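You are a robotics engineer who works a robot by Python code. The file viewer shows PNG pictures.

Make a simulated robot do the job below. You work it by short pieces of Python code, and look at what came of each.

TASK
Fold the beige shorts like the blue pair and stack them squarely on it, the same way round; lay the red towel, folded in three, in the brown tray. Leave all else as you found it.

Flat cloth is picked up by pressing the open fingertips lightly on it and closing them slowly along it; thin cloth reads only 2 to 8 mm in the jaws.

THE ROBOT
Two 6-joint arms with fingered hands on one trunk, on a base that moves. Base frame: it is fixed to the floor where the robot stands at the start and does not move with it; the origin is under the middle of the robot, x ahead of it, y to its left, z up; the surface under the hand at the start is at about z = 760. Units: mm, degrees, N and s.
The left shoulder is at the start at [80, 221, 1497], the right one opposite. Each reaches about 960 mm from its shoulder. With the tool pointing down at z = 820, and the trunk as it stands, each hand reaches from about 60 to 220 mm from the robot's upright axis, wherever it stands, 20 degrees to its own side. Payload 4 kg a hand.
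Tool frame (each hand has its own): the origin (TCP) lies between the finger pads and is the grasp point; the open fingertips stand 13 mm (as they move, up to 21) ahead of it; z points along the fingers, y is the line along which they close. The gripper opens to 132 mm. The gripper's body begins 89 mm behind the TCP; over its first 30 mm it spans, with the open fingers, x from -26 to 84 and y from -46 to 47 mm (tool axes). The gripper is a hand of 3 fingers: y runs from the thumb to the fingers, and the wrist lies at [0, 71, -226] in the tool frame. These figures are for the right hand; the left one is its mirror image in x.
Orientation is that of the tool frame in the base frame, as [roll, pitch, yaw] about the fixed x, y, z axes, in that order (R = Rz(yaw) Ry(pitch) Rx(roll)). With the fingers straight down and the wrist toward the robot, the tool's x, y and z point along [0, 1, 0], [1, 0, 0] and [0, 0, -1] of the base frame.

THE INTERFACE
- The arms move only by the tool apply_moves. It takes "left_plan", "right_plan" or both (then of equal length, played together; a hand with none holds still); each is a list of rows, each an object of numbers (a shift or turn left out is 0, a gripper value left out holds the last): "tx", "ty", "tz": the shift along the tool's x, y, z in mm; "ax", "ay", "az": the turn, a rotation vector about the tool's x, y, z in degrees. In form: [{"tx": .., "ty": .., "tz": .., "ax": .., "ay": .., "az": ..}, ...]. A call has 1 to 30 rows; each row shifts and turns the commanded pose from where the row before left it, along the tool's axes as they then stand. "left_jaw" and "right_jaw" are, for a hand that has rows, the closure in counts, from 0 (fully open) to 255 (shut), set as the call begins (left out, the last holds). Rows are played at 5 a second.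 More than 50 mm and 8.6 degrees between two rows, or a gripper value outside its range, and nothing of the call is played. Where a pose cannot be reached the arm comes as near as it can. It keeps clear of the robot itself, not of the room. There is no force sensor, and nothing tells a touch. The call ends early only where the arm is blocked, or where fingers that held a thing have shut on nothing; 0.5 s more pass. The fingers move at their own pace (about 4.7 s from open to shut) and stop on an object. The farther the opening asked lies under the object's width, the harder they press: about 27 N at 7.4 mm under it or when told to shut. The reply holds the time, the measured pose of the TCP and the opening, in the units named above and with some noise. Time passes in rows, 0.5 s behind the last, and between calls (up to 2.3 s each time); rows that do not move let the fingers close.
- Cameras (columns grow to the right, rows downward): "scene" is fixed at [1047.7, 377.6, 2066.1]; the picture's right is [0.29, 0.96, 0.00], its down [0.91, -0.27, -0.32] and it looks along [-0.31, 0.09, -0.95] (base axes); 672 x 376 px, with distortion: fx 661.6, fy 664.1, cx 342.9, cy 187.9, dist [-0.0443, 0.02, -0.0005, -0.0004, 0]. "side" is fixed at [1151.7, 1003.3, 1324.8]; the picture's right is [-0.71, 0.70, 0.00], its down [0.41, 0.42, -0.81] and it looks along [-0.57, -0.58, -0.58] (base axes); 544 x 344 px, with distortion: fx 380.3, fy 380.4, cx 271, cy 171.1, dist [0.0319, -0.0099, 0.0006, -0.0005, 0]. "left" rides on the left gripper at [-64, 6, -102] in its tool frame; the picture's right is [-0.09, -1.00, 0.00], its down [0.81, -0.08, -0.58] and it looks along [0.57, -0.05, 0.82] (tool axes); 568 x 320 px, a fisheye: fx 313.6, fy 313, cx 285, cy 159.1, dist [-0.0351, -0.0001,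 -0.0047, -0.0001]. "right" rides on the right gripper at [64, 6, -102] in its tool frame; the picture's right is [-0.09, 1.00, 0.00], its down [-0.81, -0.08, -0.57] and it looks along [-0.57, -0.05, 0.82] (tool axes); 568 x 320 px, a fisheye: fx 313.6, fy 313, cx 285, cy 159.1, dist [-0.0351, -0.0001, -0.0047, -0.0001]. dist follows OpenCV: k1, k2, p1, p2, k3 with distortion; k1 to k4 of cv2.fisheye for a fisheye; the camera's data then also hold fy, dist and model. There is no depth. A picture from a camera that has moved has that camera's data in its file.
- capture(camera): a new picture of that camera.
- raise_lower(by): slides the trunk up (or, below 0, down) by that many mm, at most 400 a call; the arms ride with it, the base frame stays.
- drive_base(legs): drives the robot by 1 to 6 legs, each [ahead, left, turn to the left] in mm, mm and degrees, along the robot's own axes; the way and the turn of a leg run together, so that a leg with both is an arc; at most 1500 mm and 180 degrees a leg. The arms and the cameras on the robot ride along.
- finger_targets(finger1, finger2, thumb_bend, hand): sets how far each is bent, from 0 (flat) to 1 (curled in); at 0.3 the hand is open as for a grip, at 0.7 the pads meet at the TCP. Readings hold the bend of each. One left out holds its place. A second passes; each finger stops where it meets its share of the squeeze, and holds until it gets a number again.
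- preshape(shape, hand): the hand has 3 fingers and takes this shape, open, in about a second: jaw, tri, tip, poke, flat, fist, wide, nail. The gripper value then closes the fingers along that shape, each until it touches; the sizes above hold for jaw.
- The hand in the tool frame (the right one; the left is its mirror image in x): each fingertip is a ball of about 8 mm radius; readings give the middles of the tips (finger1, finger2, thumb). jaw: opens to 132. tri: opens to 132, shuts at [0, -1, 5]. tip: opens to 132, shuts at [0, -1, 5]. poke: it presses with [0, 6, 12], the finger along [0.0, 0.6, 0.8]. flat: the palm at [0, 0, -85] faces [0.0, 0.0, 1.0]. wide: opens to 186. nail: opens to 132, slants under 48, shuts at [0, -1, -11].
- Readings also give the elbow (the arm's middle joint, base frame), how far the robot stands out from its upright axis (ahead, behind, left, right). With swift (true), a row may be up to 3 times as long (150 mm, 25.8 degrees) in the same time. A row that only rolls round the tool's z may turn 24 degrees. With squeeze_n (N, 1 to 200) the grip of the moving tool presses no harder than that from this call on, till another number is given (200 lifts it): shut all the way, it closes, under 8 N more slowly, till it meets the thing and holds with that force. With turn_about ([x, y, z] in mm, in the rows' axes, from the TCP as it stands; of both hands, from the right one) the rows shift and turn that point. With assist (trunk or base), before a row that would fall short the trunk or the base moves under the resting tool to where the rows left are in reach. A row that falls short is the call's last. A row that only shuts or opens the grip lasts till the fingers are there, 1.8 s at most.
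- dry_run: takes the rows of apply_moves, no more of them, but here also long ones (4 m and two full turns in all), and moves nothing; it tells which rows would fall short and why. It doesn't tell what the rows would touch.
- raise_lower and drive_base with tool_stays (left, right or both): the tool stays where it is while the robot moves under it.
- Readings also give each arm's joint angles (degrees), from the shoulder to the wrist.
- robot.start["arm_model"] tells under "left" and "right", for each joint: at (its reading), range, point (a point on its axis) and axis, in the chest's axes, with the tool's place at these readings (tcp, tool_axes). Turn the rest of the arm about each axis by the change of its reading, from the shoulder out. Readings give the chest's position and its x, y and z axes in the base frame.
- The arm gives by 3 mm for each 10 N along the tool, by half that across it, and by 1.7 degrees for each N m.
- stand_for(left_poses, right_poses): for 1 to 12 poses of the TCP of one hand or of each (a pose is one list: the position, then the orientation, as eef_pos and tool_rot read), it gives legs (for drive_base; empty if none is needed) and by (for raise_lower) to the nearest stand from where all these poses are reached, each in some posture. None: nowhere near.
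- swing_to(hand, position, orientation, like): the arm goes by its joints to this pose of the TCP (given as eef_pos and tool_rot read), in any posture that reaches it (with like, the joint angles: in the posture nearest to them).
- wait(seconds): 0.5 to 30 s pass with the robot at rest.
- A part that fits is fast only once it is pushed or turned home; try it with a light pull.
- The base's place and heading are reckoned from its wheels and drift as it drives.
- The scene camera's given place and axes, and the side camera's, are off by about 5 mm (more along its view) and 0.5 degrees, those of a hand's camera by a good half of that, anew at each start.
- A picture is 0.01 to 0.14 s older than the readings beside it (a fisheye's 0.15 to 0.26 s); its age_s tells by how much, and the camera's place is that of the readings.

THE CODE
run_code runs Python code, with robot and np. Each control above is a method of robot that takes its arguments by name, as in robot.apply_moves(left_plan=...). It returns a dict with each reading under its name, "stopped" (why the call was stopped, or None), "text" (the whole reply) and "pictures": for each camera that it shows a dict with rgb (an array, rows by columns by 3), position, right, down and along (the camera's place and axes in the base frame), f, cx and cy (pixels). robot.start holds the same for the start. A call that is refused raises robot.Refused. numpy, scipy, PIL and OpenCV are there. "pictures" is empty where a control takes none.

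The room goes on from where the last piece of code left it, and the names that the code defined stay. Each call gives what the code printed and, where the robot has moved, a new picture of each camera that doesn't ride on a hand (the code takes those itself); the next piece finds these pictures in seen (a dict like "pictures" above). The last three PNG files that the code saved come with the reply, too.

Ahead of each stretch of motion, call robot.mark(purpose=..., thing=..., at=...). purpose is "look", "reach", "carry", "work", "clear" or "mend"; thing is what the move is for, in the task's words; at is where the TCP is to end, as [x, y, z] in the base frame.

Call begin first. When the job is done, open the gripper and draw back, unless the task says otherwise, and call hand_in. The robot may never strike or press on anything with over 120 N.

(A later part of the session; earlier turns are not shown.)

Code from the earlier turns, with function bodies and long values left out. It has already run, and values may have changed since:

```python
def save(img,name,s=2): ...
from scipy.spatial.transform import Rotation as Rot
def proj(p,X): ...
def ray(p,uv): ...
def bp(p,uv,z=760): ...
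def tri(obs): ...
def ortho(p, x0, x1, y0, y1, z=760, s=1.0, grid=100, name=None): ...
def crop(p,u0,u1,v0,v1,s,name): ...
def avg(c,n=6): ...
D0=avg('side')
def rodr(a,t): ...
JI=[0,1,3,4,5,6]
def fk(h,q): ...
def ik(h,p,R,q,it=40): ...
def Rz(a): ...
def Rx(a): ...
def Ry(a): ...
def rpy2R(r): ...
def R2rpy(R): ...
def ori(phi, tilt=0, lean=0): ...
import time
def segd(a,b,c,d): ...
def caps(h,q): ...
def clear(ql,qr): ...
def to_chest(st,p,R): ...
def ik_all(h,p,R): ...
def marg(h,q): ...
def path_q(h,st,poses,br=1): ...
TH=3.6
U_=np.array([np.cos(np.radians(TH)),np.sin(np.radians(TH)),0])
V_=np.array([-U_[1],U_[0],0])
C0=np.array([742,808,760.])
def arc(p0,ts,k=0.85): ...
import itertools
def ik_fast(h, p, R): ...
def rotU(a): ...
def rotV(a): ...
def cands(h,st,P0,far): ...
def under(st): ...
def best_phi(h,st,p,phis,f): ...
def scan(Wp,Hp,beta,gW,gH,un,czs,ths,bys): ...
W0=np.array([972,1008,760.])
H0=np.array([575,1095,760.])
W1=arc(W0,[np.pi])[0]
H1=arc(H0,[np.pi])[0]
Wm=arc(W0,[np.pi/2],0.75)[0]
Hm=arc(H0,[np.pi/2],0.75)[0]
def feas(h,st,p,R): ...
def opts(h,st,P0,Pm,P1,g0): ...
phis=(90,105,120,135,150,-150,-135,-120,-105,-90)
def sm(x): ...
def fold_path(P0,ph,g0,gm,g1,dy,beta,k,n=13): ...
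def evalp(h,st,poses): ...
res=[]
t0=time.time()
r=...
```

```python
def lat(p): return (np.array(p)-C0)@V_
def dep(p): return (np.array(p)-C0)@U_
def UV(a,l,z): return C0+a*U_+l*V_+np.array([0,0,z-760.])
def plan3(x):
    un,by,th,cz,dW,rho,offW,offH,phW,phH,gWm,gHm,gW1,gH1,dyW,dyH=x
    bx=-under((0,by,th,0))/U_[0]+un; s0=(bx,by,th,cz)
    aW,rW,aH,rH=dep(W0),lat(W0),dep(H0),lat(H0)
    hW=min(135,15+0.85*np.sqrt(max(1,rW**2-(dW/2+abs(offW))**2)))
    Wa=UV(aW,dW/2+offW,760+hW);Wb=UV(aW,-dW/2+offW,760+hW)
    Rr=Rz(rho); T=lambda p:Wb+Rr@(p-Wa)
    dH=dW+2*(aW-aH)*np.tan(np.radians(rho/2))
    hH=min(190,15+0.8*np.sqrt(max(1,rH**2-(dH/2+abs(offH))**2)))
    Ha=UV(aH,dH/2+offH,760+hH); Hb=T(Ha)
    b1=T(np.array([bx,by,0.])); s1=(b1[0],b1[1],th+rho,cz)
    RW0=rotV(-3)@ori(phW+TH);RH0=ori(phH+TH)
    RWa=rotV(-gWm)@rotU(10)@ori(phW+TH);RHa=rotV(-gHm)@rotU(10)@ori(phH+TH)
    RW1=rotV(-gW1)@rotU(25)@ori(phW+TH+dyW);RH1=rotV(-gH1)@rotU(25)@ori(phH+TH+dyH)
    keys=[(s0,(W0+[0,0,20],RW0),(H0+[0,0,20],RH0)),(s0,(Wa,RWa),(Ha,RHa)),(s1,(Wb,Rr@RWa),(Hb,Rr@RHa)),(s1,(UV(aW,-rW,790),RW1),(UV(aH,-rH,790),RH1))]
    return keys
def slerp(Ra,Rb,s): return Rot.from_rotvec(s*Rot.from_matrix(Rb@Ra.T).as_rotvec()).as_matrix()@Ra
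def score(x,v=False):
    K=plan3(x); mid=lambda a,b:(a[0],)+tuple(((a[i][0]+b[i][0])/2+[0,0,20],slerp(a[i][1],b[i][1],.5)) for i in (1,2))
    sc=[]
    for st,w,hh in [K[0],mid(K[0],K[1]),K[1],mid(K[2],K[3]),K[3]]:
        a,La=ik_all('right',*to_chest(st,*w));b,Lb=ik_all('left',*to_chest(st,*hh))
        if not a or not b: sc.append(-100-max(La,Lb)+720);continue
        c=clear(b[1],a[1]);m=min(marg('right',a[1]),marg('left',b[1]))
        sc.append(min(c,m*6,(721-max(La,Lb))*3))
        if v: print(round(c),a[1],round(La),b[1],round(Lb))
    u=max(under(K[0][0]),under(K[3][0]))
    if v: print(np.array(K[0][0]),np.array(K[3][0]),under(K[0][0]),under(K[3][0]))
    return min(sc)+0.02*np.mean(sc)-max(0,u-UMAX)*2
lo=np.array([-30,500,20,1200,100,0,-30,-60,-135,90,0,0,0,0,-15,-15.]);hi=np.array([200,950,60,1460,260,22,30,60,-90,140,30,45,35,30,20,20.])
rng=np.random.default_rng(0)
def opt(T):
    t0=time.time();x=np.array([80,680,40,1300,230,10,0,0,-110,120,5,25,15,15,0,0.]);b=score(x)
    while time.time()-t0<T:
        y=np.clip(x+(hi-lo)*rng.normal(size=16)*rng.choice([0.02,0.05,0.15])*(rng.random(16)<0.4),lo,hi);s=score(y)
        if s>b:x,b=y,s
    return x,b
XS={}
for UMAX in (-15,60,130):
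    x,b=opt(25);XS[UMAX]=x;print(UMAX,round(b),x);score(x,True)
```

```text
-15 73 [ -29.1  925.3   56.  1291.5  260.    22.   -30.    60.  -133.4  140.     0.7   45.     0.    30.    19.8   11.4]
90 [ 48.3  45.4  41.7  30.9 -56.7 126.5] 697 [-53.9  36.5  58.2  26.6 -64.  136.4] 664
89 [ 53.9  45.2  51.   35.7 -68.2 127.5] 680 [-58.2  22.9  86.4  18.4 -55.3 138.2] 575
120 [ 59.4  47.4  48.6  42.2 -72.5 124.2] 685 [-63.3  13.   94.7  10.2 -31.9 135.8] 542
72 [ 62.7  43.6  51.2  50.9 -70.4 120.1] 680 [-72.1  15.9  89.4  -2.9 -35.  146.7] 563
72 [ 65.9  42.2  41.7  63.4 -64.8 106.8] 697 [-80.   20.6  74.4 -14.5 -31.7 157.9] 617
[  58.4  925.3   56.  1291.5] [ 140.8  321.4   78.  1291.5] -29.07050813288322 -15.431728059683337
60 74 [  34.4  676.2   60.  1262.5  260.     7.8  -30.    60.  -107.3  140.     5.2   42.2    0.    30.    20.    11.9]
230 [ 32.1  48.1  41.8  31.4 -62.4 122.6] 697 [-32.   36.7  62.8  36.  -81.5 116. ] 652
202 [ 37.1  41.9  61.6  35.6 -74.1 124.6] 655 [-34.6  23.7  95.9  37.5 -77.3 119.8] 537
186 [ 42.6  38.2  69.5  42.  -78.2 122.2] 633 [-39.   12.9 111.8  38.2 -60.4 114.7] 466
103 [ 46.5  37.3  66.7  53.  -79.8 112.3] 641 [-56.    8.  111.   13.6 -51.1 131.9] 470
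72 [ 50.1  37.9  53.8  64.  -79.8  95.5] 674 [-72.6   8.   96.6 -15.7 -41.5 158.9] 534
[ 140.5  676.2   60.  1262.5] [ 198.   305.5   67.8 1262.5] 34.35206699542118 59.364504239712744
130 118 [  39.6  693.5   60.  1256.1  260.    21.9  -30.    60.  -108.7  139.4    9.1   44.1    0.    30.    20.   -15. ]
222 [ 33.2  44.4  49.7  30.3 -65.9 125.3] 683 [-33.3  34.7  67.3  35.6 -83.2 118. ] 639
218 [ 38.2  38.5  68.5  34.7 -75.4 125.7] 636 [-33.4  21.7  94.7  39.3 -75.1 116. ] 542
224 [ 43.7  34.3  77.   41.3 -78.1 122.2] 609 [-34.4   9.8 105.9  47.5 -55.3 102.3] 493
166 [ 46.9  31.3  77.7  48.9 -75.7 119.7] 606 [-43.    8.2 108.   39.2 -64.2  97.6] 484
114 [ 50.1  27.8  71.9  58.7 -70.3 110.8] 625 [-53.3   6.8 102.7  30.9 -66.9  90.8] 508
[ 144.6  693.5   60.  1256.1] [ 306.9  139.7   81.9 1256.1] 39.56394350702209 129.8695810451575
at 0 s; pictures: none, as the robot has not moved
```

```python
UMAX=-20
def opt2(T,x):
    t0=time.time();x=np.clip(x,lo,hi);b=score(x)
    while time.time()-t0<T:
        y=np.clip(x+(hi-lo)*rng.normal(size=16)*rng.choice([0.01,0.03,0.1])*(rng.random(16)<0.4),lo,hi);s=score(y)
        if s>b:x,b=y,s
    return x,b
for dW,rho in ((0,0),(120,10),(240,0),(240,15)):
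    lo=np.array([-60,300,20,1200,dW,0,-40,-60,-125,90,0,0,0,0,-15,-15.]);hi=np.array([-20,1000,95,1460,dW+1,rho+.1,40,80,-90,135,30,45,35,30,20,20.])
    x0=XS[-15].copy();x0[1]=600+dW/2;x0[2]=75
    x,b=opt2(22,x0);XS[(dW,rho)]=x;print(dW,rho,round(b),x);score(x,True)
```

```text
0 0 -17 [ -20.   643.2   65.5 1231.     1.     0.1  -40.    80.  -116.3  135.     0.    45.     5.5   30.    20.    20. ]
230 [ 37.8  62.6  18.4  30.6 -50.1 126. ] 720 [-36.2  61.9  20.   39.9 -71.6  99.8] 719
164 [ 48.7  48.8  57.7  34.5 -77.2 131. ] 665 [-44.4  33.7  85.7  36.8 -76.5 118. ] 578
105 [ 60.4  48.1  64.3  43.7 -88.3 127.9] 648 [-57.   21.7 105.9  27.6 -57.7 120.3] 493
-18 [ 69.6  47.   57.9  56.8 -92.3 108. ] 664 [-83.4  25.   92.2 -17.8 -49.  160.5] 552
101 [ 78.1  59.3  18.2  63.9 -92.8  71.8] 720 [-101.5   50.9   31.9  -63.   -45.7 -140.6] 710
[  94.1  643.2   65.5 1231. ] [  94.4  641.2   65.6 1231. ] -19.960534568565436 -19.948379462589287
120 10 28 [ -30.4  720.    63.7 1261.3  120.7   10.1  -40.    80.  -124.7  135.     0.    45.     0.    30.    20.     9.6]
191 [ 41.4  54.1  30.2  28.  -51.4 131.3] 712 [-41.2  51.7  35.3  37.7 -71.3 108.7] 706
159 [ 50.2  47.3  55.5  32.8 -71.8 133.6] 670 [-46.4  31.5  84.   35.  -71.5 118.4] 584
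133 [ 59.2  47.5  60.3  40.8 -81.1 131.1] 658 [-53.9  20.6 101.9  30.7 -53.8 116.2] 511
27 [ 65.6  44.1  58.4  52.5 -81.5 118.8] 663 [-73.   19.4  96.4   3.1 -47.8 137.7] 535
38 [ 71.8  45.4  40.6  64.5 -80.3  97. ] 699 [-89.5  26.4  71.4 -25.2 -40.2 167. ] 627
[  76.8  720.    63.7 1261.3] [ 120.1  442.6   73.8 1261.3] -30.31766403945477 -20.00833514285665
240 0 36 [ -20.   716.8   65.3 1280.5  241.     0.1  -40.    80.  -121.2  135.     0.    45.     4.5   30.    15.9   20. ]
194 [ 43.   51.1  32.8  30.  -52.8 127.2] 709 [-41.9  51.3  32.7  38.6 -69.5 106. ] 709
161 [ 49.3  45.6  51.9  34.3 -67.8 129.4] 678 [-45.6  30.3  82.7  37.  -70.7 115.1] 589
138 [ 55.7  44.4  55.8  41.3 -73.9 126.9] 669 [-51.3  19.  100.8  36.2 -53.5 110.6] 516
35 [ 59.6  43.4  53.   53.5 -75.7 112.6] 676 [-71.6  18.4  93.8  -3.5 -42.  147.2] 546
56 [ 63.2  47.6  32.8  66.6 -75.6  88.2] 709 [ -88.1   29.    62.8  -47.3  -39.8 -162.6] 652
[  89.2  716.8   65.3 1280.5] [ 104.7  474.7   65.4 1280.5] -19.960534568565436 -19.859281254651194
240 15 66 [ -35.4  797.5   66.7 1264.5  240.9   14.8  -36.9   77.8 -114.5  134.8    0.3   44.8    0.    30.    18.2   10.8]
146 [ 52.7  48.8  40.   34.8 -65.1 115.7] 700 [-50.3  48.7  40.4  35.8 -69.5 115.1] 699
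141 [ 58.9  47.3  51.8  39.7 -77.4 117.6] 678 [-52.9  30.9  80.6  33.4 -66.6 118.7] 596
142 [ 65.1  48.4  51.6  46.2 -82.7 115.2] 679 [-56.5  19.4  95.1  34.6 -47.5 110.1] 540
64 [ 68.6  45.5  52.   55.  -82.1 108.4] 678 [-69.8  18.7  92.7  14.2 -44.6 126.6] 550
64 [ 72.1  45.3  40.1  65.1 -78.7  93.1] 700 [-82.3  21.6  78.1  -5.7 -37.9 145.1] 605
[  70.7  797.5   66.7 1264.5] [ 143.8  328.8   81.5 1264.5] -35.32290044531612 -20.019958373713905
at 0 s; pictures: none, as the robot has not moved
```

```python
def rd(): return robot.capture(camera='side')
def state(n=4):
    rs=[rd() for i in range(n)]; o={}
    for h in ('left','right'):
        o[h]=(np.mean([r[h+'_eef_pos'] for r in rs],0),Rot.from_euler('xyz',[r[h+'_tool_rot'] for r in rs],degrees=True).mean().as_matrix())
        o[h+'_q']=np.array(rs[-1][h+'_joint angles'])[JI]; o[h+'_gap']=np.mean([r[h+'_finger_gap'] for r in rs])
        o[h+'_tips']=np.mean([r[h+'_fingertips'] for r in rs],0); o[h+'_bend']=np.mean([r[h+'_bend'] for r in rs],0)
    b=np.mean([r['robot x, y, heading'] for r in rs],0); c=np.mean([r['chest position'] for r in rs],0)
    o['st']=(b[0],b[1],b[2],c[2]); o['chest']=c; o['axes']=np.array(rs[-1]['chest axes']); o['r']=rs[-1]
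    return o
def row(a,b):
    t=a[1].T@(b[0]-a[0]); w=np.degrees(Rot.from_matrix(a[1].T@b[1]).as_rotvec())
    return dict(zip(('tx','ty','tz','ax','ay','az'),[round(float(v),3) for v in np.r_[t,w]]))
def rows(start,poses):
    o=[];a=start
    for b in poses: o.append(row(a,b));a=b
    return o
def rebase(pose,sa,sb):
    p,R=to_chest(sa,*pose); Rb=Rz(sb[2]); c=np.array([sb[0],sb[1],sb[3]])+Rb@np.array([5.5,1.5,0])
    return c+Rb@p,Rb@R
s=state(); print(s['r'].keys()); print(s['st'])
def jpath(h,qa,qb,st,n):
    o=[]
    for t in np.linspace(0,1,n+1)[1:]:
        p,R,_,_=fk(h,qa+(qb-qa)*t); o.append(rebase((p,R),(-5.5,-1.5,0,0),st))
    return o
K=plan3(XS[(240,15)])
Kr=[rebase(k[1],k[0],s['st']) for k in K];Kl=[rebase(k[2],k[0],s['st']) for k in K]
qr=ik_all('right',*to_chest(s['st'],*Kr[0]))[0][1];ql=ik_all('left',*to_chest(s['st'],*Kl[0]))[0][1]
PR=jpath('right',s['right_q'],qr,s['st'],8)+[Kr[1],Kr[3]];PL=jpath('left',s['left_q'],ql,s['st'],8)+[Kl[1],Kl[3]]
r=robot.dry_run(left_plan=rows(s['left'],PL),right_plan=rows(s['right'],PR));print(r['text'])
```

```text
Traceback (most recent call last):
  File "code17", line 22, in <module>
    s=state(); print(s['r'].keys()); print(s['st'])
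  File "code17", line 6, in state
    o[h]=(np.mean([r[h+'_eef_pos'] for r in rs],0),Rot.from_euler('xyz',[r[h+'_tool_rot'] for r in rs],degrees=True).mean().as_matrix())
                   ~^^^^^^^^^^^^^^
KeyError: 'left_eef_pos'
at 0 s; pictures: none, as the robot has not moved
```

```python
r=rd(); print({k:v for k,v in r.items() if k!='pictures'})
print([a for a in dir(robot) if not a.startswith('_')])
LAST=robot.start
def state(r=None):
    r=r or LAST; o={}
    for h in ('left','right'):
        o[h]=(np.array(r[h+'_eef_pos'],float),rpy2R(r[h+'_tool_rot']))
        o[h+'_q']=np.array(r[h+'_joint angles'])[JI]
    b=r['robot x, y, heading'];c=r['chest position']
    o['st']=(b[0],b[1],b[2],c[2]); return o
s=state()
def jpath(h,qa,qb,st,n):
    o=[]
    for t in np.linspace(0,1,n+1)[1:]:
        p,R,_,_=fk(h,qa+(qb-qa)*t); o.append(rebase((p,R),(-5.5,-1.5,0,0),st))
    return o
K=plan3(XS[(240,15)])
Kr=[rebase(k[1],k[0],s['st']) for k in K];Kl=[rebase(k[2],k[0],s['st']) for k in K]
qr=ik_all('right',*to_chest(s['st'],*Kr[0]))[0][1];ql=ik_all('left',*to_chest(s['st'],*Kl[0]))[0][1]
PR=jpath('right',s['right_q'],qr,s['st'],8)+[Kr[1],Kr[3]];PL=jpath('left',s['left_q'],ql,s['st'],8)+[Kl[1],Kl[3]]
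r=robot.dry_run(left_plan=rows(s['left'],PL),right_plan=rows(s['right'],PR));print(r['text'])
```

```text
{'stopped': None, 'text': 'taken', 'taken': ''}
['Refused', 'start']
every row is in reach
left fingertips at the last pose, as now bent (base frame): [[275.0, -374.0, 1009.0], [255.0, -370.0, 995.0], [216.0, -509.0, 1033.0]]
right fingertips at the last pose, as now bent (base frame): [[367.0, -816.0, 986.0], [364.0, -792.0, 987.0], [500.0, -792.0, 1050.0]]
at 0 s; pictures: scene, side
```

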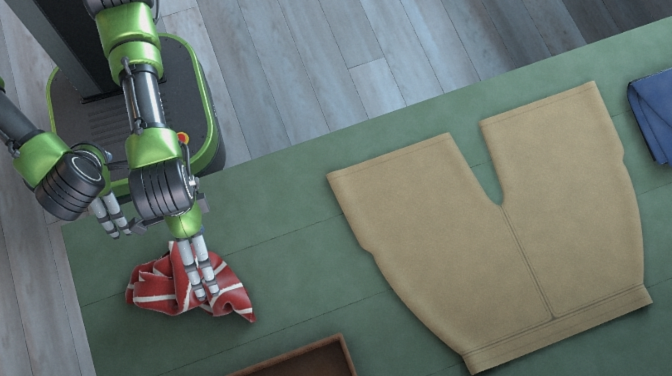

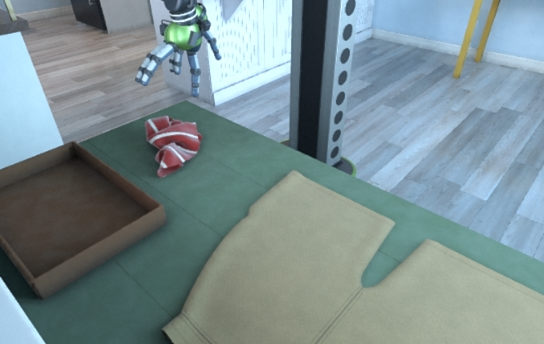

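```python
def leg(sa,sb):
    th=sb[2]-sa[2]; d=Rz(-(sa[2]+th/2))@np.array([sb[0]-sa[0],sb[1]-sa[1],0])/np.sinc(th/360)
    return [round(float(d[0]),1),round(float(d[1]),1),round(float(th),2)]
def show(r):
    print('t',r['time'],'stopped',r['stopped'],'base',r['robot x, y, heading'],'chest',r['chest position'])
    for h in ('left','right'):
        print(' ',h,r[h+'_eef_pos'],r[h+'_tool_rot'],'gap',r[h+'_finger_gap'],'bend',r[h+'_bend'],'\n     tips',r[h+'_fingertips'],'q',r[h+'_joint angles'])
robot.mark(purpose='reach',thing='beige shorts',at=[575,1095,780])
l=leg(state()['st'],(-10,790,12));print(l)
LAST=robot.drive_base(legs=[l]);show(LAST)
L1=avg('left');R1=avg('right');S1=avg('scene');D1=avg('side')
save(L1['rgb'],'left.png',2.5);save(R1['rgb'],'right.png',2)
ortho(L1,450,1000,1000,1650,z=775,s=2,grid=50,name='o1.png');
```

```text
[74.2, 789.3, 11.9]
t 5.1 stopped None base [-0.8, 786.3, 11.0] chest [2.3, 792.7, 1496.5]
  left [669.1, 1147.9, 965.5] [151.5, 0.2, 101.1] gap 132.0 bend [0.3, 0.3, 0.3] 
     tips [[-12.7, 74.0, 5.3], [11.8, 73.6, 4.7], [0.3, -75.6, 4.4]] q [0.0, 36.7, 0.0, 56.5, 0.1, -104.6, 0.0]
  right [530.0, 986.5, 947.0] [-179.9, 0.2, 101.1] gap 132.0 bend [0.3, 0.3, 0.3] 
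     tips [[11.8, 74.2, 5.7], [-12.4, 74.8, 4.6], [0.3, -74.7, 3.7]] q [-29.6, 46.3, 0.0, 34.9, 20.5, -115.7, 32.8]
at 5 s; pictures: scene, side, left.png, right.png, o1.png
```

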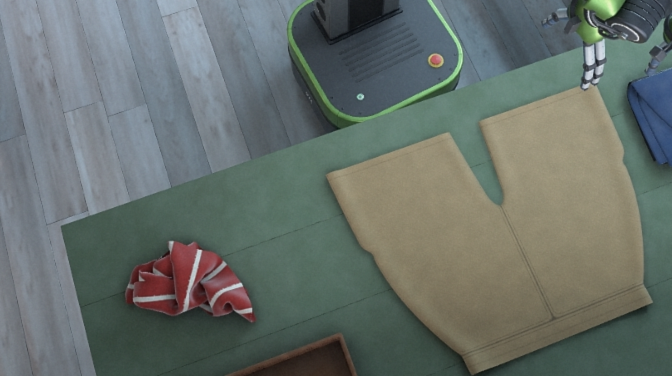

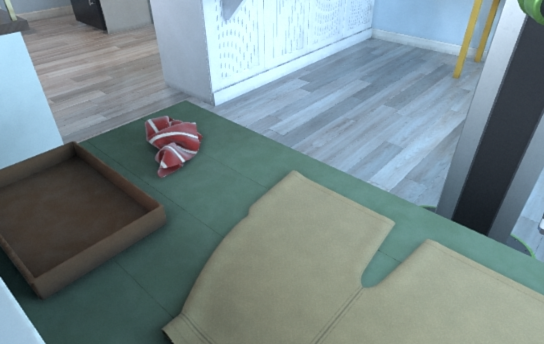

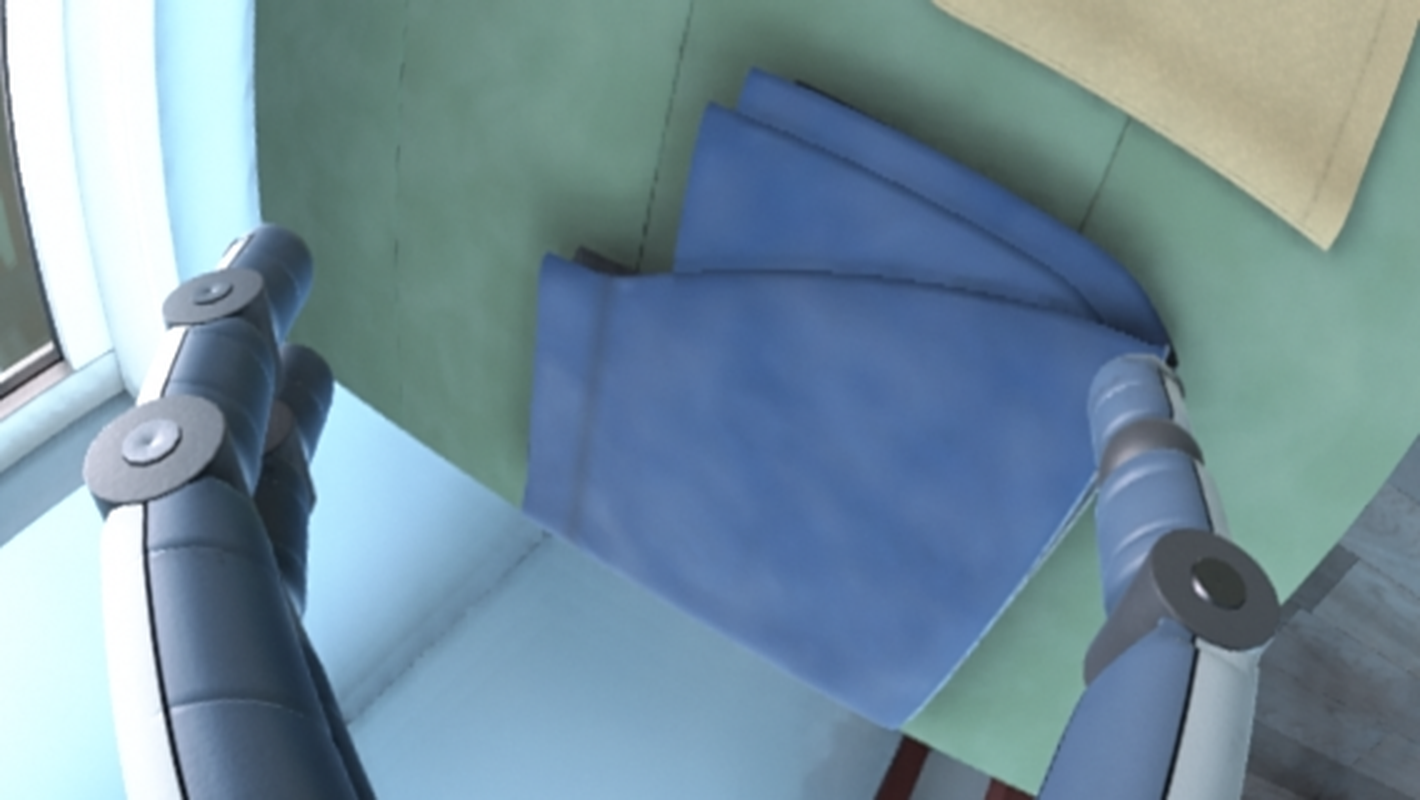

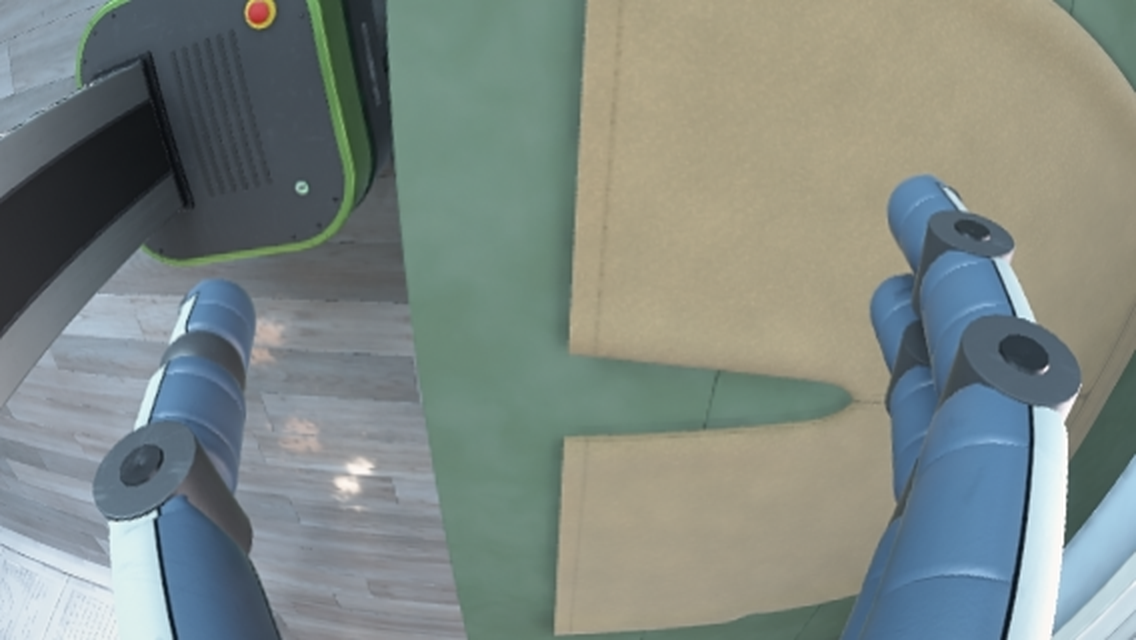

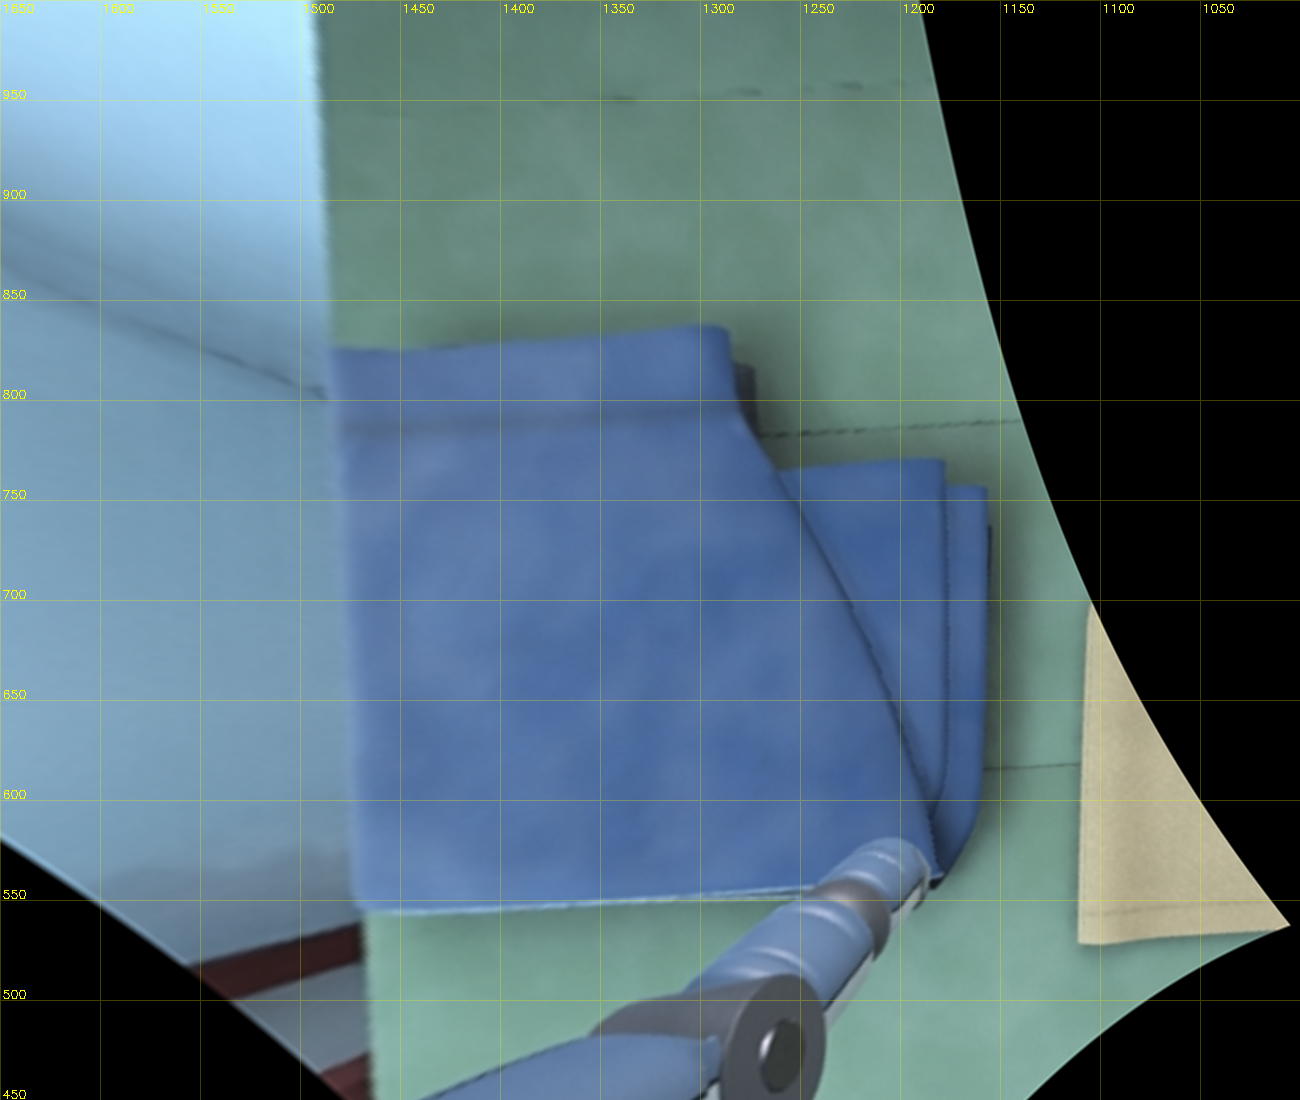

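```python
for uv in ([545,535],[350,722],[100,370]):
    d=ray(L1,np.array(uv)/2.5)[0]
    for w in (440,460,520):
        t=(w-dep(L1['position']))/(d@U_); print(uv,w,L1['position']+t*d)
for uv in ([905,735],[878,798],[990,780],[925,745],[810,790],[1300,610],[1340,550]):
    print(uv,[bp(L1,np.array(uv)/2.5,z) for z in (0,300,600)])
crop(L1,280,568,180,320,5,'c.png')
ortho(L1,-200,1400,1200,2800,z=0,s=0.7,grid=200,name='o1.png');
```

```text
[545, 535] 440 [1093.7 2226.   275.2]
[545, 535] 460 [1110.9 2269.8  245.4]
[545, 535] 520 [1162.8 2401.   156. ]
[350, 722] 440 [1093.5 2228.   792.4]
[350, 722] 460 [1110.8 2271.8  782.3]
[350, 722] 520 [1162.7 2403.3  752. ]
[100, 370] 440 [1141.6 1463.7  933.4]
[100, 370] 460 [1160.7 1478.5  928.6]
[100, 370] 520 [1218.1 1522.7  914.3]
[905, 735] [array([ 258.1, 2547.9,    0. ]), array([ 366.2, 2130.8,  300. ]), array([ 474.3, 1713.7,  600. ])]
[878, 798] [array([ 173. , 2859.5,    0. ]), array([ 305.2, 2354.1,  300. ]), array([ 437.4, 1848.7,  600. ])]
[990, 780] [array([  14.6, 2545.9,    0. ]), array([ 191.7, 2129.4,  300. ]), array([ 368.8, 1712.8,  600. ])]
[925, 745] [array([ 203.9, 2544.5,    0. ]), array([ 327.3, 2128.3,  300. ]), array([ 450.8, 1712.2,  600. ])]
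[810, 790] [array([ 324. , 3002.2,    0. ]), array([ 413.4, 2456.3,  300. ]), array([ 502.8, 1910.5,  600. ])]
[1300, 610] [array([-160.6, 1713.3,    0. ]), array([  66.2, 1532.8,  300. ]), array([ 292.9, 1352.2,  600. ])]
[1340, 550] [array([-128.4, 1574.4,    0. ]), array([  89.2, 1433.3,  300. ]), array([ 306.8, 1292.1,  600. ])]
at 5 s; pictures: c.png, o1.png
```

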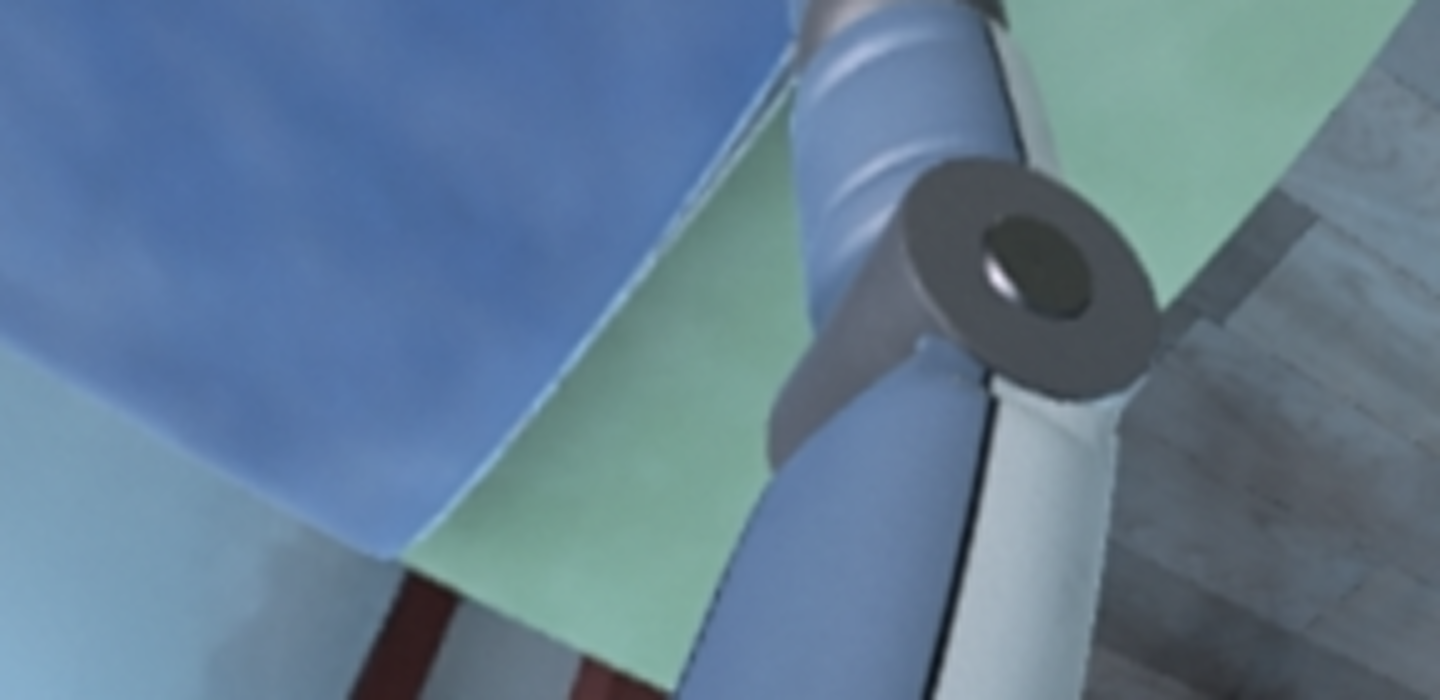

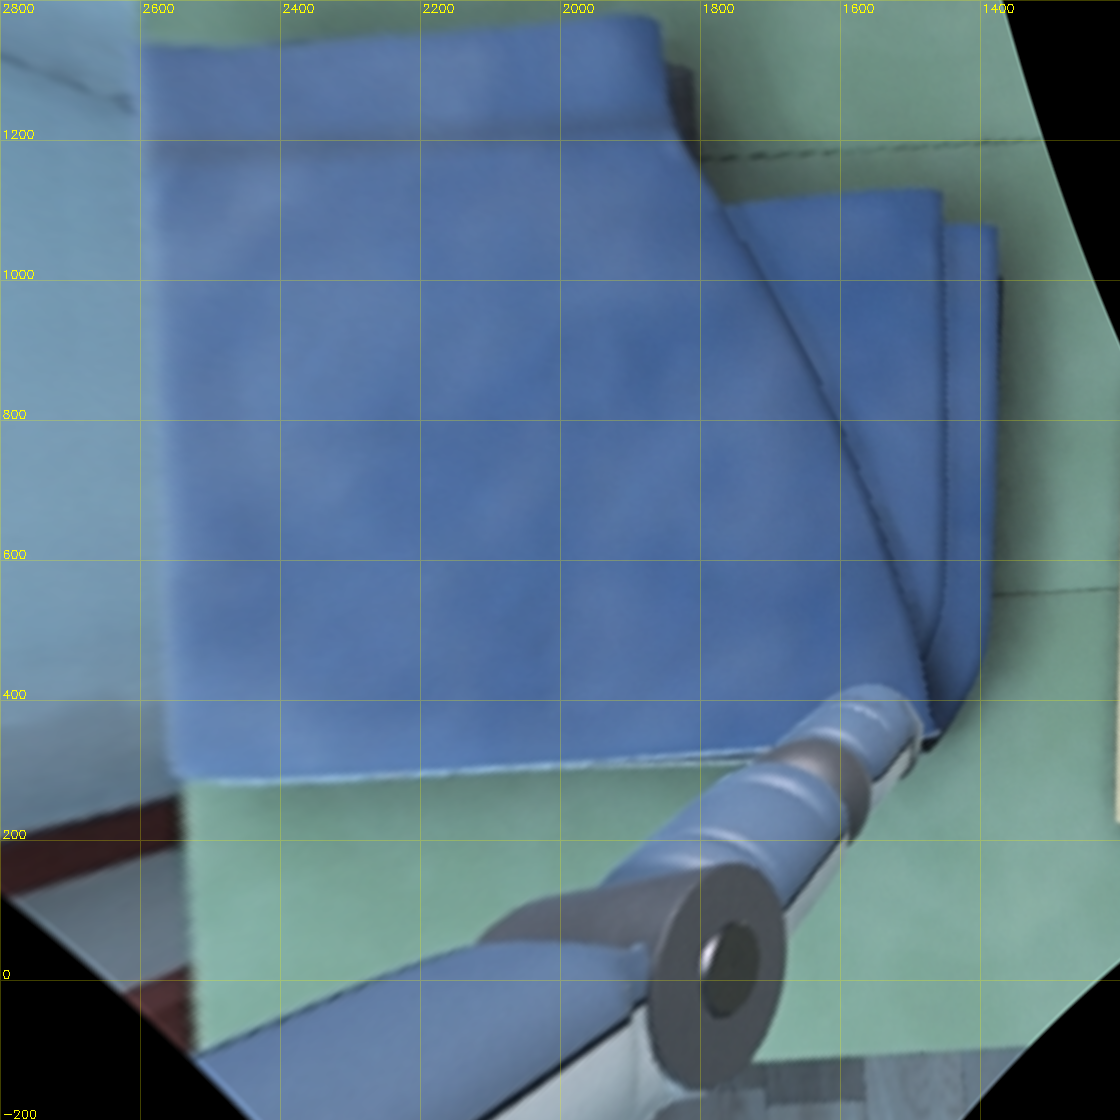

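```python
C0=np.array([738,807,760.])
W0=np.array([968,984,760.]);H0=np.array([582,1076,760.])
def score(x,v=False):
    K=plan3(x); mid=lambda a,b:(a[0],)+tuple(((a[i][0]+b[i][0])/2+[0,0,20],slerp(a[i][1],b[i][1],.5)) for i in (1,2))
    k=K[0]; pre=(k[0],(k[1][0]-24*k[1][1][:,1]-[0,0,7],k[1][1]),(k[2][0]+24*k[2][1][:,1]-[0,0,7],k[2][1]))
    sc=[]
    for st,w,hh in [pre,K[0],K[1],mid(K[2],K[3]),K[3]]:
        a,La=ik_all('right',*to_chest(st,*w));b,Lb=ik_all('left',*to_chest(st,*hh))
        if not a or not b: sc.append(-100-max(La,Lb)+720);continue
        c=clear(b[1],a[1]);m=min(marg('right',a[1]),marg('left',b[1]))
        sc.append(min(c,m*5,(721-max(La,Lb))*2.2))
        if v: print(round(c),a[1],round(La),b[1],round(Lb))
    u=max(under(K[0][0]),under(K[3][0]))
    if v: print(np.array(K[0][0]),np.array(K[3][0]),under(K[0][0]),under(K[3][0]))
    return min(sc)+0.02*np.mean(sc)-max(0,u-UMAX)*2
UMAX=-20
for dW,rho in ((190,10),(190,16),(190,22)):
    lo=np.array([-60,300,20,1200,dW,0,-20,-60,-125,125,0,0,0,0,-15,-15.]);hi=np.array([-20,1000,95,1460,dW+1,rho+.1,20,60,-112,135,30,45,35,30,15,15.])
    x,b=opt2(20,XS[(240,15)].copy());XS[(dW,rho)]=x;print(dW,rho,round(b),x);score(x,True)
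```

```text
190 10 27 [ -31.6  773.6   67.7 1276.   191.    10.1  -19.7   60.  -114.3  134.1    0.    45.     0.    30.    15.    12.7]
164 [ 52.1  50.9  33.   35.8 -60.3 113.7] 709 [-48.8  47.6  39.4  37.1 -69.6 111.1] 701
148 [ 53.8  45.8  43.8  34.7 -65.9 115.8] 694 [-50.7  51.5  33.1  37.2 -66.6 111.1] 709
93 [ 65.1  46.2  56.3  45.7 -84.  117.6] 668 [-61.4  20.7  97.1  29.  -48.7 115.7] 532
26 [ 69.6  44.   54.2  55.1 -83.7 108.9] 673 [-75.8  20.5  90.9   4.3 -43.3 136.8] 557
53 [ 74.   45.6  37.6  65.2 -81.   91. ] 703 [-88.7  25.9  69.4 -22.8 -35.7 165.2] 633
[  77.3  773.6   67.7 1276. ] [ 125.   427.8   77.8 1276. ] -31.562943578812224 -24.063715011670354
190 16 38 [ -33.5  801.7   68.1 1272.2  191.    16.1  -20.    60.  -113.4  134.9    0.    45.     0.    30.    15.    14.6]
146 [ 55.1  49.1  37.   36.2 -64.2 112. ] 704 [-51.7  45.8  43.4  35.7 -69.5 115.3] 694
131 [ 56.9  45.   45.9  35.6 -69.1 113.4] 690 [-53.5  49.7  37.3  35.7 -66.6 115.4] 704
97 [ 68.2  47.   55.3  46.7 -86.3 114.9] 670 [-62.7  20.2  95.5  28.6 -46.  116. ] 539
37 [ 72.6  43.1  56.4  55.1 -84.6 109.4] 668 [-74.9  19.5  91.4   8.9 -42.3 133. ] 555
49 [ 76.9  41.3  46.1  64.7 -80.2  95.6] 690 [-86.4  22.3  75.3 -11.9 -34.7 154. ] 614
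[  74.3  801.7   68.1 1272.2] [ 148.1  365.4   84.2 1272.2] -33.41112586092447 -20.08227442939682
190 22 49 [ -31.9  855.9   68.2 1278.6  190.9   22.1  -20.    60.  -112.7  134.9    0.    45.     0.    30.    15.    15. ]
117 [ 60.1  46.8  40.4  37.5 -68.3 107.8] 699 [-56.6  43.   47.7  33.9 -67.8 120.3] 687
101 [ 62.   43.5  47.5  37.2 -72.6 108.7] 687 [-58.3  46.9  41.6  33.8 -65.1 120.6] 697
95 [ 73.2  48.   52.5  48.1 -89.  109.8] 677 [-66.8  18.7  92.9  25.6 -40.7 118. ] 550
48 [ 77.5  42.8  55.9  55.6 -85.9 107. ] 669 [-76.6  18.8  89.5  11.3 -39.9 130.4] 563
53 [ 81.8  39.4  48.4  64.6 -79.7  96. ] 685 [-86.   21.   76.1  -2.  -33.3 143.3] 612
[  72.7  855.9   68.2 1278.6] [ 166.4  329.6   90.3 1278.6] -31.84199115020556 -21.091216023701975
at 5 s; pictures: none, as the robot has not moved
```

```python
def dense(a,poses,vmax=42,wmax=7.5,ease=True,n=None):
    # a: start pose; poses: finely sampled path -> rows at an even pace with soft start and stop
    P_=[a]+list(poses)
    d=[max(np.linalg.norm(q[0]-p[0])/vmax,np.degrees(Rot.from_matrix(p[1].T@q[1]).magnitude())/wmax,1e-6) for p,q in zip(P_,P_[1:])]
    return P_,np.r_[0,np.cumsum(d)]
def at(P_,S,s):
    i=min(np.searchsorted(S,s,side='right')-1,len(P_)-2);f=(s-S[i])/(S[i+1]-S[i])
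    return (P_[i][0]+(P_[i+1][0]-P_[i][0])*f,slerp(P_[i][1],P_[i+1][1],f))
def profile(total,r=2):
    n=max(1,int(np.ceil(total)))
    while True:
        v=np.minimum(1,np.minimum(np.arange(1,n+1),np.arange(n,0,-1))/(r+1.))
        if v.sum()>=total: return np.cumsum(v)/v.sum()*total
        n+=1
def timed(paths,vmax=42,wmax=7.5,r=2):
    # paths: {hand: [pose0,...,poseN]} of equal length, played in step
    D=np.max([np.diff(dense(p[0],p[1:],vmax,wmax)[1]) for p in paths.values()],0);S=np.r_[0,np.cumsum(D)]
    ss=profile(S[-1],r)
    return {h:[at(p,S,x) for x in ss] for h,p in paths.items()}
def check(T,st,v=True):
    Q={}
    for h,ps in T.items():
        Q[h]=[];Ls=[]
        for p in ps:
            s_,L=ik_all(h,*to_chest(st,*p));Ls.append(L);Q[h].append(s_[1] if s_ else np.full(6,np.nan))
        Q[h]=np.array(Q[h])
        if v: print(h,len(ps),'rows; Lmax',round(max(Ls)),'margin',round(min(marg(h,q) for q in Q[h]),1),'max dq',np.abs(np.diff(Q[h],axis=0)).max(0) if len(ps)>1 else 0,'zmin',round(min(p[0][2] for p in ps),1),'end',Q[h][-1])
    if v:
        s_=state()
        n=len(list(T.values())[0])
        print('clear',[round(clear(Q['left'][i] if 'left' in Q else s_['left_q'],Q['right'][i] if 'right' in Q else s_['right_q'])) for i in range(n)])
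    return Q
CMD={}
def cur(h): return CMD.get(h) or state()[h]
def play(T,dry=False,**kw):
    global LAST
    n=len(list(T.values())[0]); out=None
    for i in range(0,n,30):
        a={h+'_plan':rows(cur(h) if (i==0 or not dry) else T[h][i-1],T[h][i:i+30]) for h in T}
        if dry:
            print(robot.dry_run(**a)['text']); return
        LAST=robot.apply_moves(**a,**kw)
        for h in T: CMD[h]=T[h][i:i+30][-1]
        if LAST['stopped']:
            print('STOPPED',LAST['stopped']); CMD.clear(); break
    show(LAST); return LAST
ST0=(73,840,68,1277)
RW0=rotV(-2)@ori(-114+TH);RH0=ori(134+TH)
Wpre=W0-24*RW0[:,1]+[0,0,20];Hpre=H0+24*RH0[:,1]+[0,0,20]
s=state()
tg={'right':rebase((Wpre+[0,0,70],RW0),ST0,s['st']),'left':rebase((Hpre+[0,0,70],RH0),ST0,s['st'])}
paths={}
for h in tg:
    q=ik_all(h,*to_chest(s['st'],*tg[h]))[0][1]
    jp=jpath(h,s[h+'_q'],q,s['st'],40)
    e0=s[h][0]-jpath(h,s[h+'_q'],s[h+'_q'],s['st'],1)[0][0]
    paths[h]=[s[h]]+[(p+e0*(1-i/39),R) for i,(p,R) in enumerate(jp)][:-1]+[tg[h]]
T=timed(paths);check(T,s['st']);print(tg['left'][0],tg['right'][0]);play(T,dry=True)
```

```text
right 27 rows; Lmax 711 margin 2.0 max dq [3.6 0.6 1.7 0.6 1.5 3.6] zmin 947.9 end [ 58.4  47.3  52.7  34.3 -77.8 118.7]
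left 27 rows; Lmax 671 margin 11.6 max dq [2.3 0.3 0.3 1.3 1.  5.1] zmin 967.1 end [-54.9  44.   58.9  32.8 -79.4 125.3]
clear [-30, -30, -25, -14, -17, -12, 5, 27, 51, 65, 79, 94, 110, 127, 143, 157, 159, 160, 160, 156, 151, 146, 140, 134, 127, 121, 118]
[ 478.3  511.6 1069.5] [ 630.8  119.4 1069.8]
every row is in reach
left fingertips at the last pose, as now bent (base frame): [[501.0, 581.0, 1064.0], [478.0, 585.0, 1064.0], [465.0, 436.0, 1065.0]]
right fingertips at the last pose, as now bent (base frame): [[560.0, 89.0, 1063.0], [555.0, 112.0, 1063.0], [703.0, 133.0, 1066.0]]
at 5 s; pictures: scene, side
```

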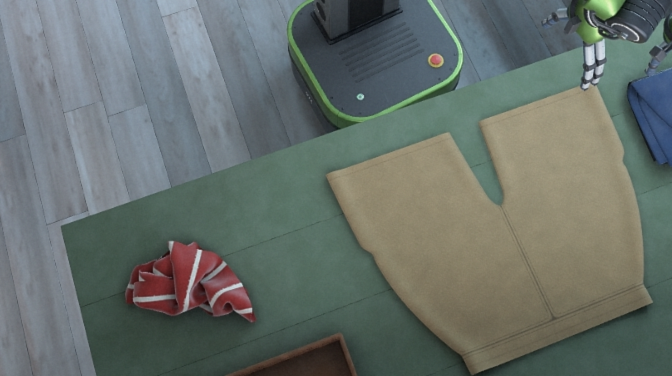

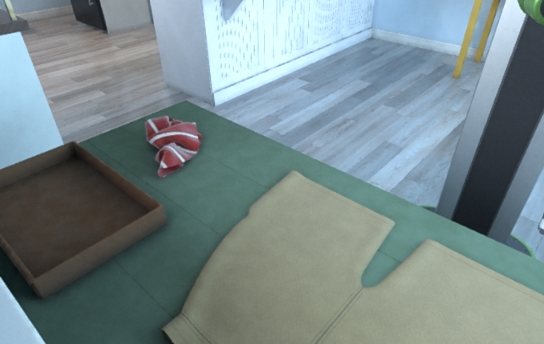

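```python
pl=paths['left'];S_=np.linspace(0,1,len(pl))
paths['left']=[at(pl,S_,t-0.35*t*(1-t)**2*2) for t in S_]
T=timed(paths,45,8);check(T,s['st'])
robot.mark(purpose='reach',thing='beige shorts',at=[float(v) for v in Hpre])
play(T,left_jaw=160,right_jaw=160)
L2=avg('left');R2=avg('right')
save(L2['rgb'],'left.png',2);save(R2['rgb'],'right.png',2)
```

```text
right 25 rows; Lmax 711 margin 2.0 max dq [3.9 0.5 1.6 0.6 1.7 3.9] zmin 948.0 end [ 58.4  47.3  52.7  34.3 -77.8 118.7]
left 25 rows; Lmax 671 margin 11.4 max dq [3.  0.4 0.3 1.7 1.3 6.7] zmin 966.1 end [-54.9  44.   58.9  32.8 -79.4 125.3]
clear [-25, -15, 6, 11, 26, 48, 73, 98, 121, 134, 147, 159, 172, 184, 195, 192, 187, 180, 168, 158, 148, 138, 128, 122, 118]
t 11.5 stopped None base [-0.9, 786.3, 11.0] chest [2.0, 786.0, 1496.5]
  left [477.7, 509.3, 1069.3] [179.9, -0.1, 170.7] gap 50.0 bend [0.55, 0.55, 0.55] 
     tips [[-11.9, 31.4, 5.0], [12.4, 32.3, 4.6], [0.0, -33.9, 4.2]] q [-55.3, 44.3, 0.0, 59.0, 32.3, -79.5, 125.7]
  right [629.3, 116.5, 1069.0] [-179.1, -1.7, -77.4] gap 48.5 bend [0.55, 0.55, 0.55] 
     tips [[11.6, 32.3, 4.8], [-12.7, 31.4, 4.9], [0.2, -33.9, 3.7]] q [58.9, 47.5, 0.0, 53.0, 34.8, -78.4, 118.6]
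at 11 s; pictures: scene, side, left.png, right.png
```

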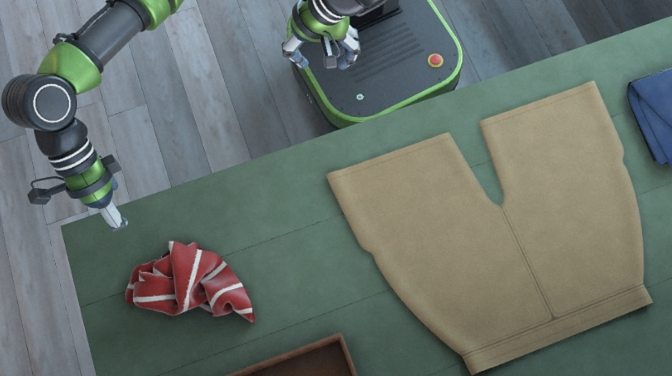

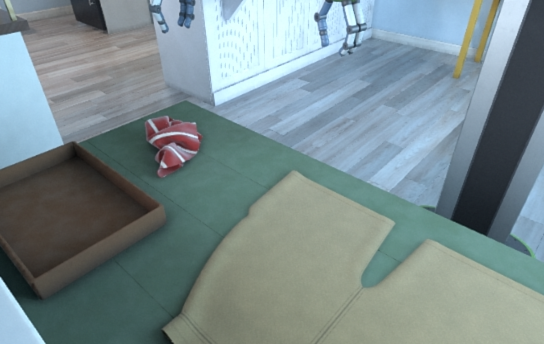

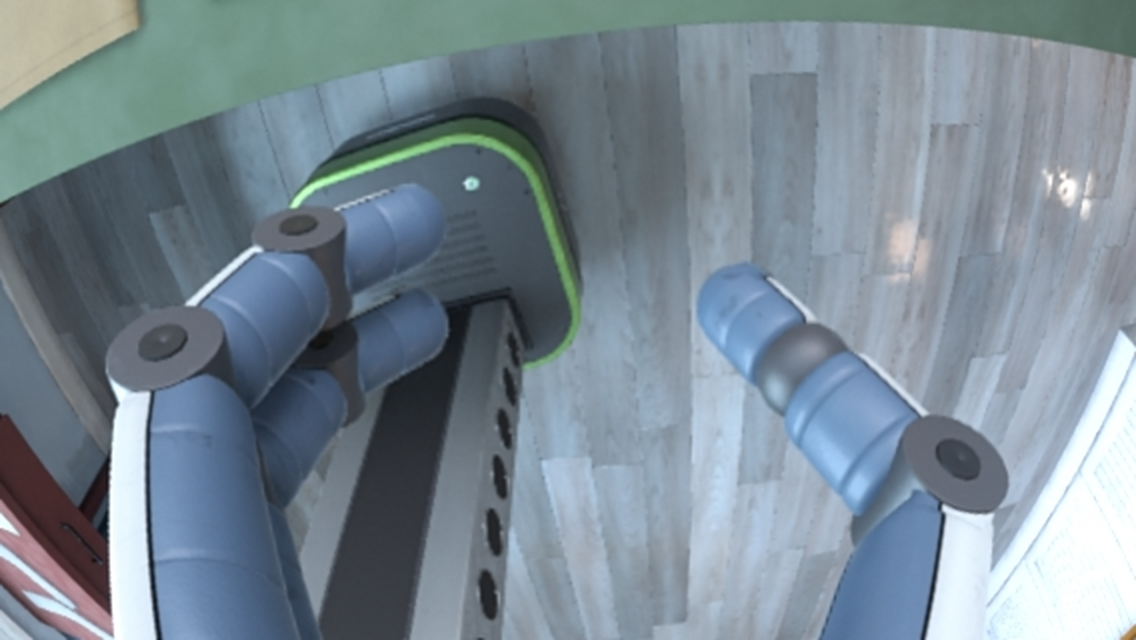

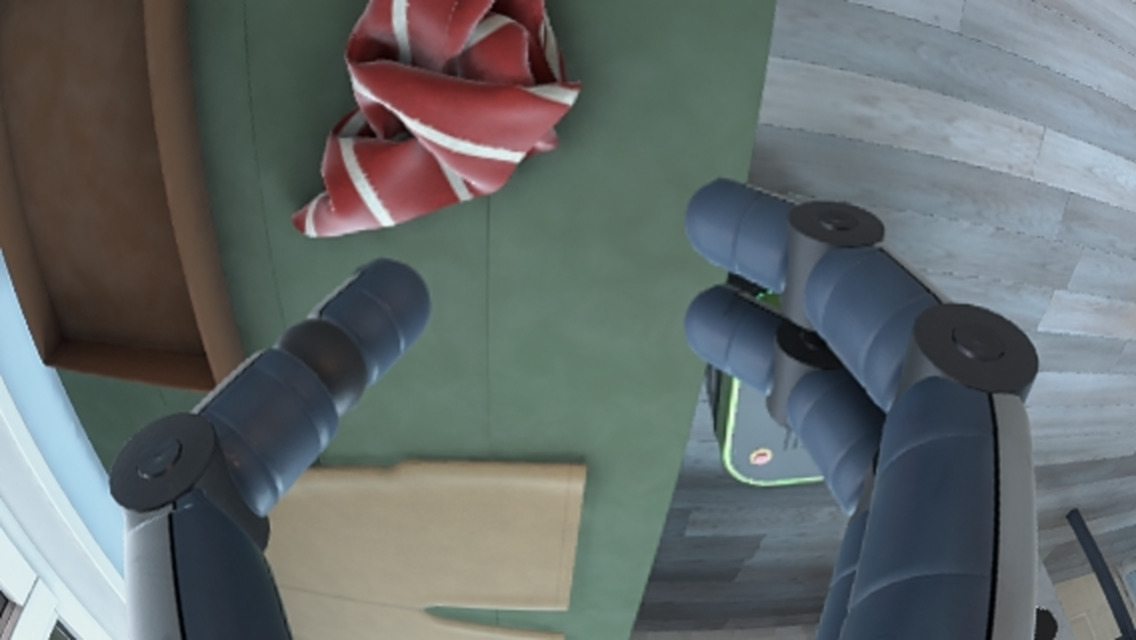

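```python
def moved_base(r):
    global LAST
    sa=state(); LAST=r; sb=state()
    for h in list(CMD):
        # carry the commanded pose along with the measured change
        dR=sb[h][1]@sa[h][1].T; CMD[h]=(sb[h][0]+dR@(CMD[h][0]-sa[h][0]),dR@CMD[h][1])
    show(r)
CMD.clear()
l=leg(state()['st'],ST0);print(l)
moved_base(robot.drive_base(legs=[l]))
L3=avg('left');R3=avg('right');S3=avg('scene')
save(L3['rgb'],'left.png',2);save(R3['rgb'],'right.png',2)
```

```text
[95.1, -5.8, 57.0]
t 14.6 stopped None base [70.1, 845.1, 67.4] chest [76.2, 843.2, 1496.5]
  left [569.5, 1086.7, 1069.6] [179.8, 0.0, -132.9] gap 50.0 bend [0.55, 0.55, 0.55] 
     tips [[-11.9, 31.4, 5.0], [12.4, 32.3, 4.6], [0.0, -33.9, 4.2]] q [-55.3, 44.3, 0.0, 59.2, 32.3, -79.6, 125.7]
  right [980.8, 995.7, 1068.7] [-179.0, -1.6, -21.0] gap 48.5 bend [0.55, 0.55, 0.55] 
     tips [[11.6, 32.3, 4.8], [-12.7, 31.4, 4.9], [0.2, -33.9, 3.7]] q [59.0, 47.5, 0.0, 53.0, 34.8, -78.4, 118.6]
at 15 s; pictures: scene, side, left.png, right.png
```

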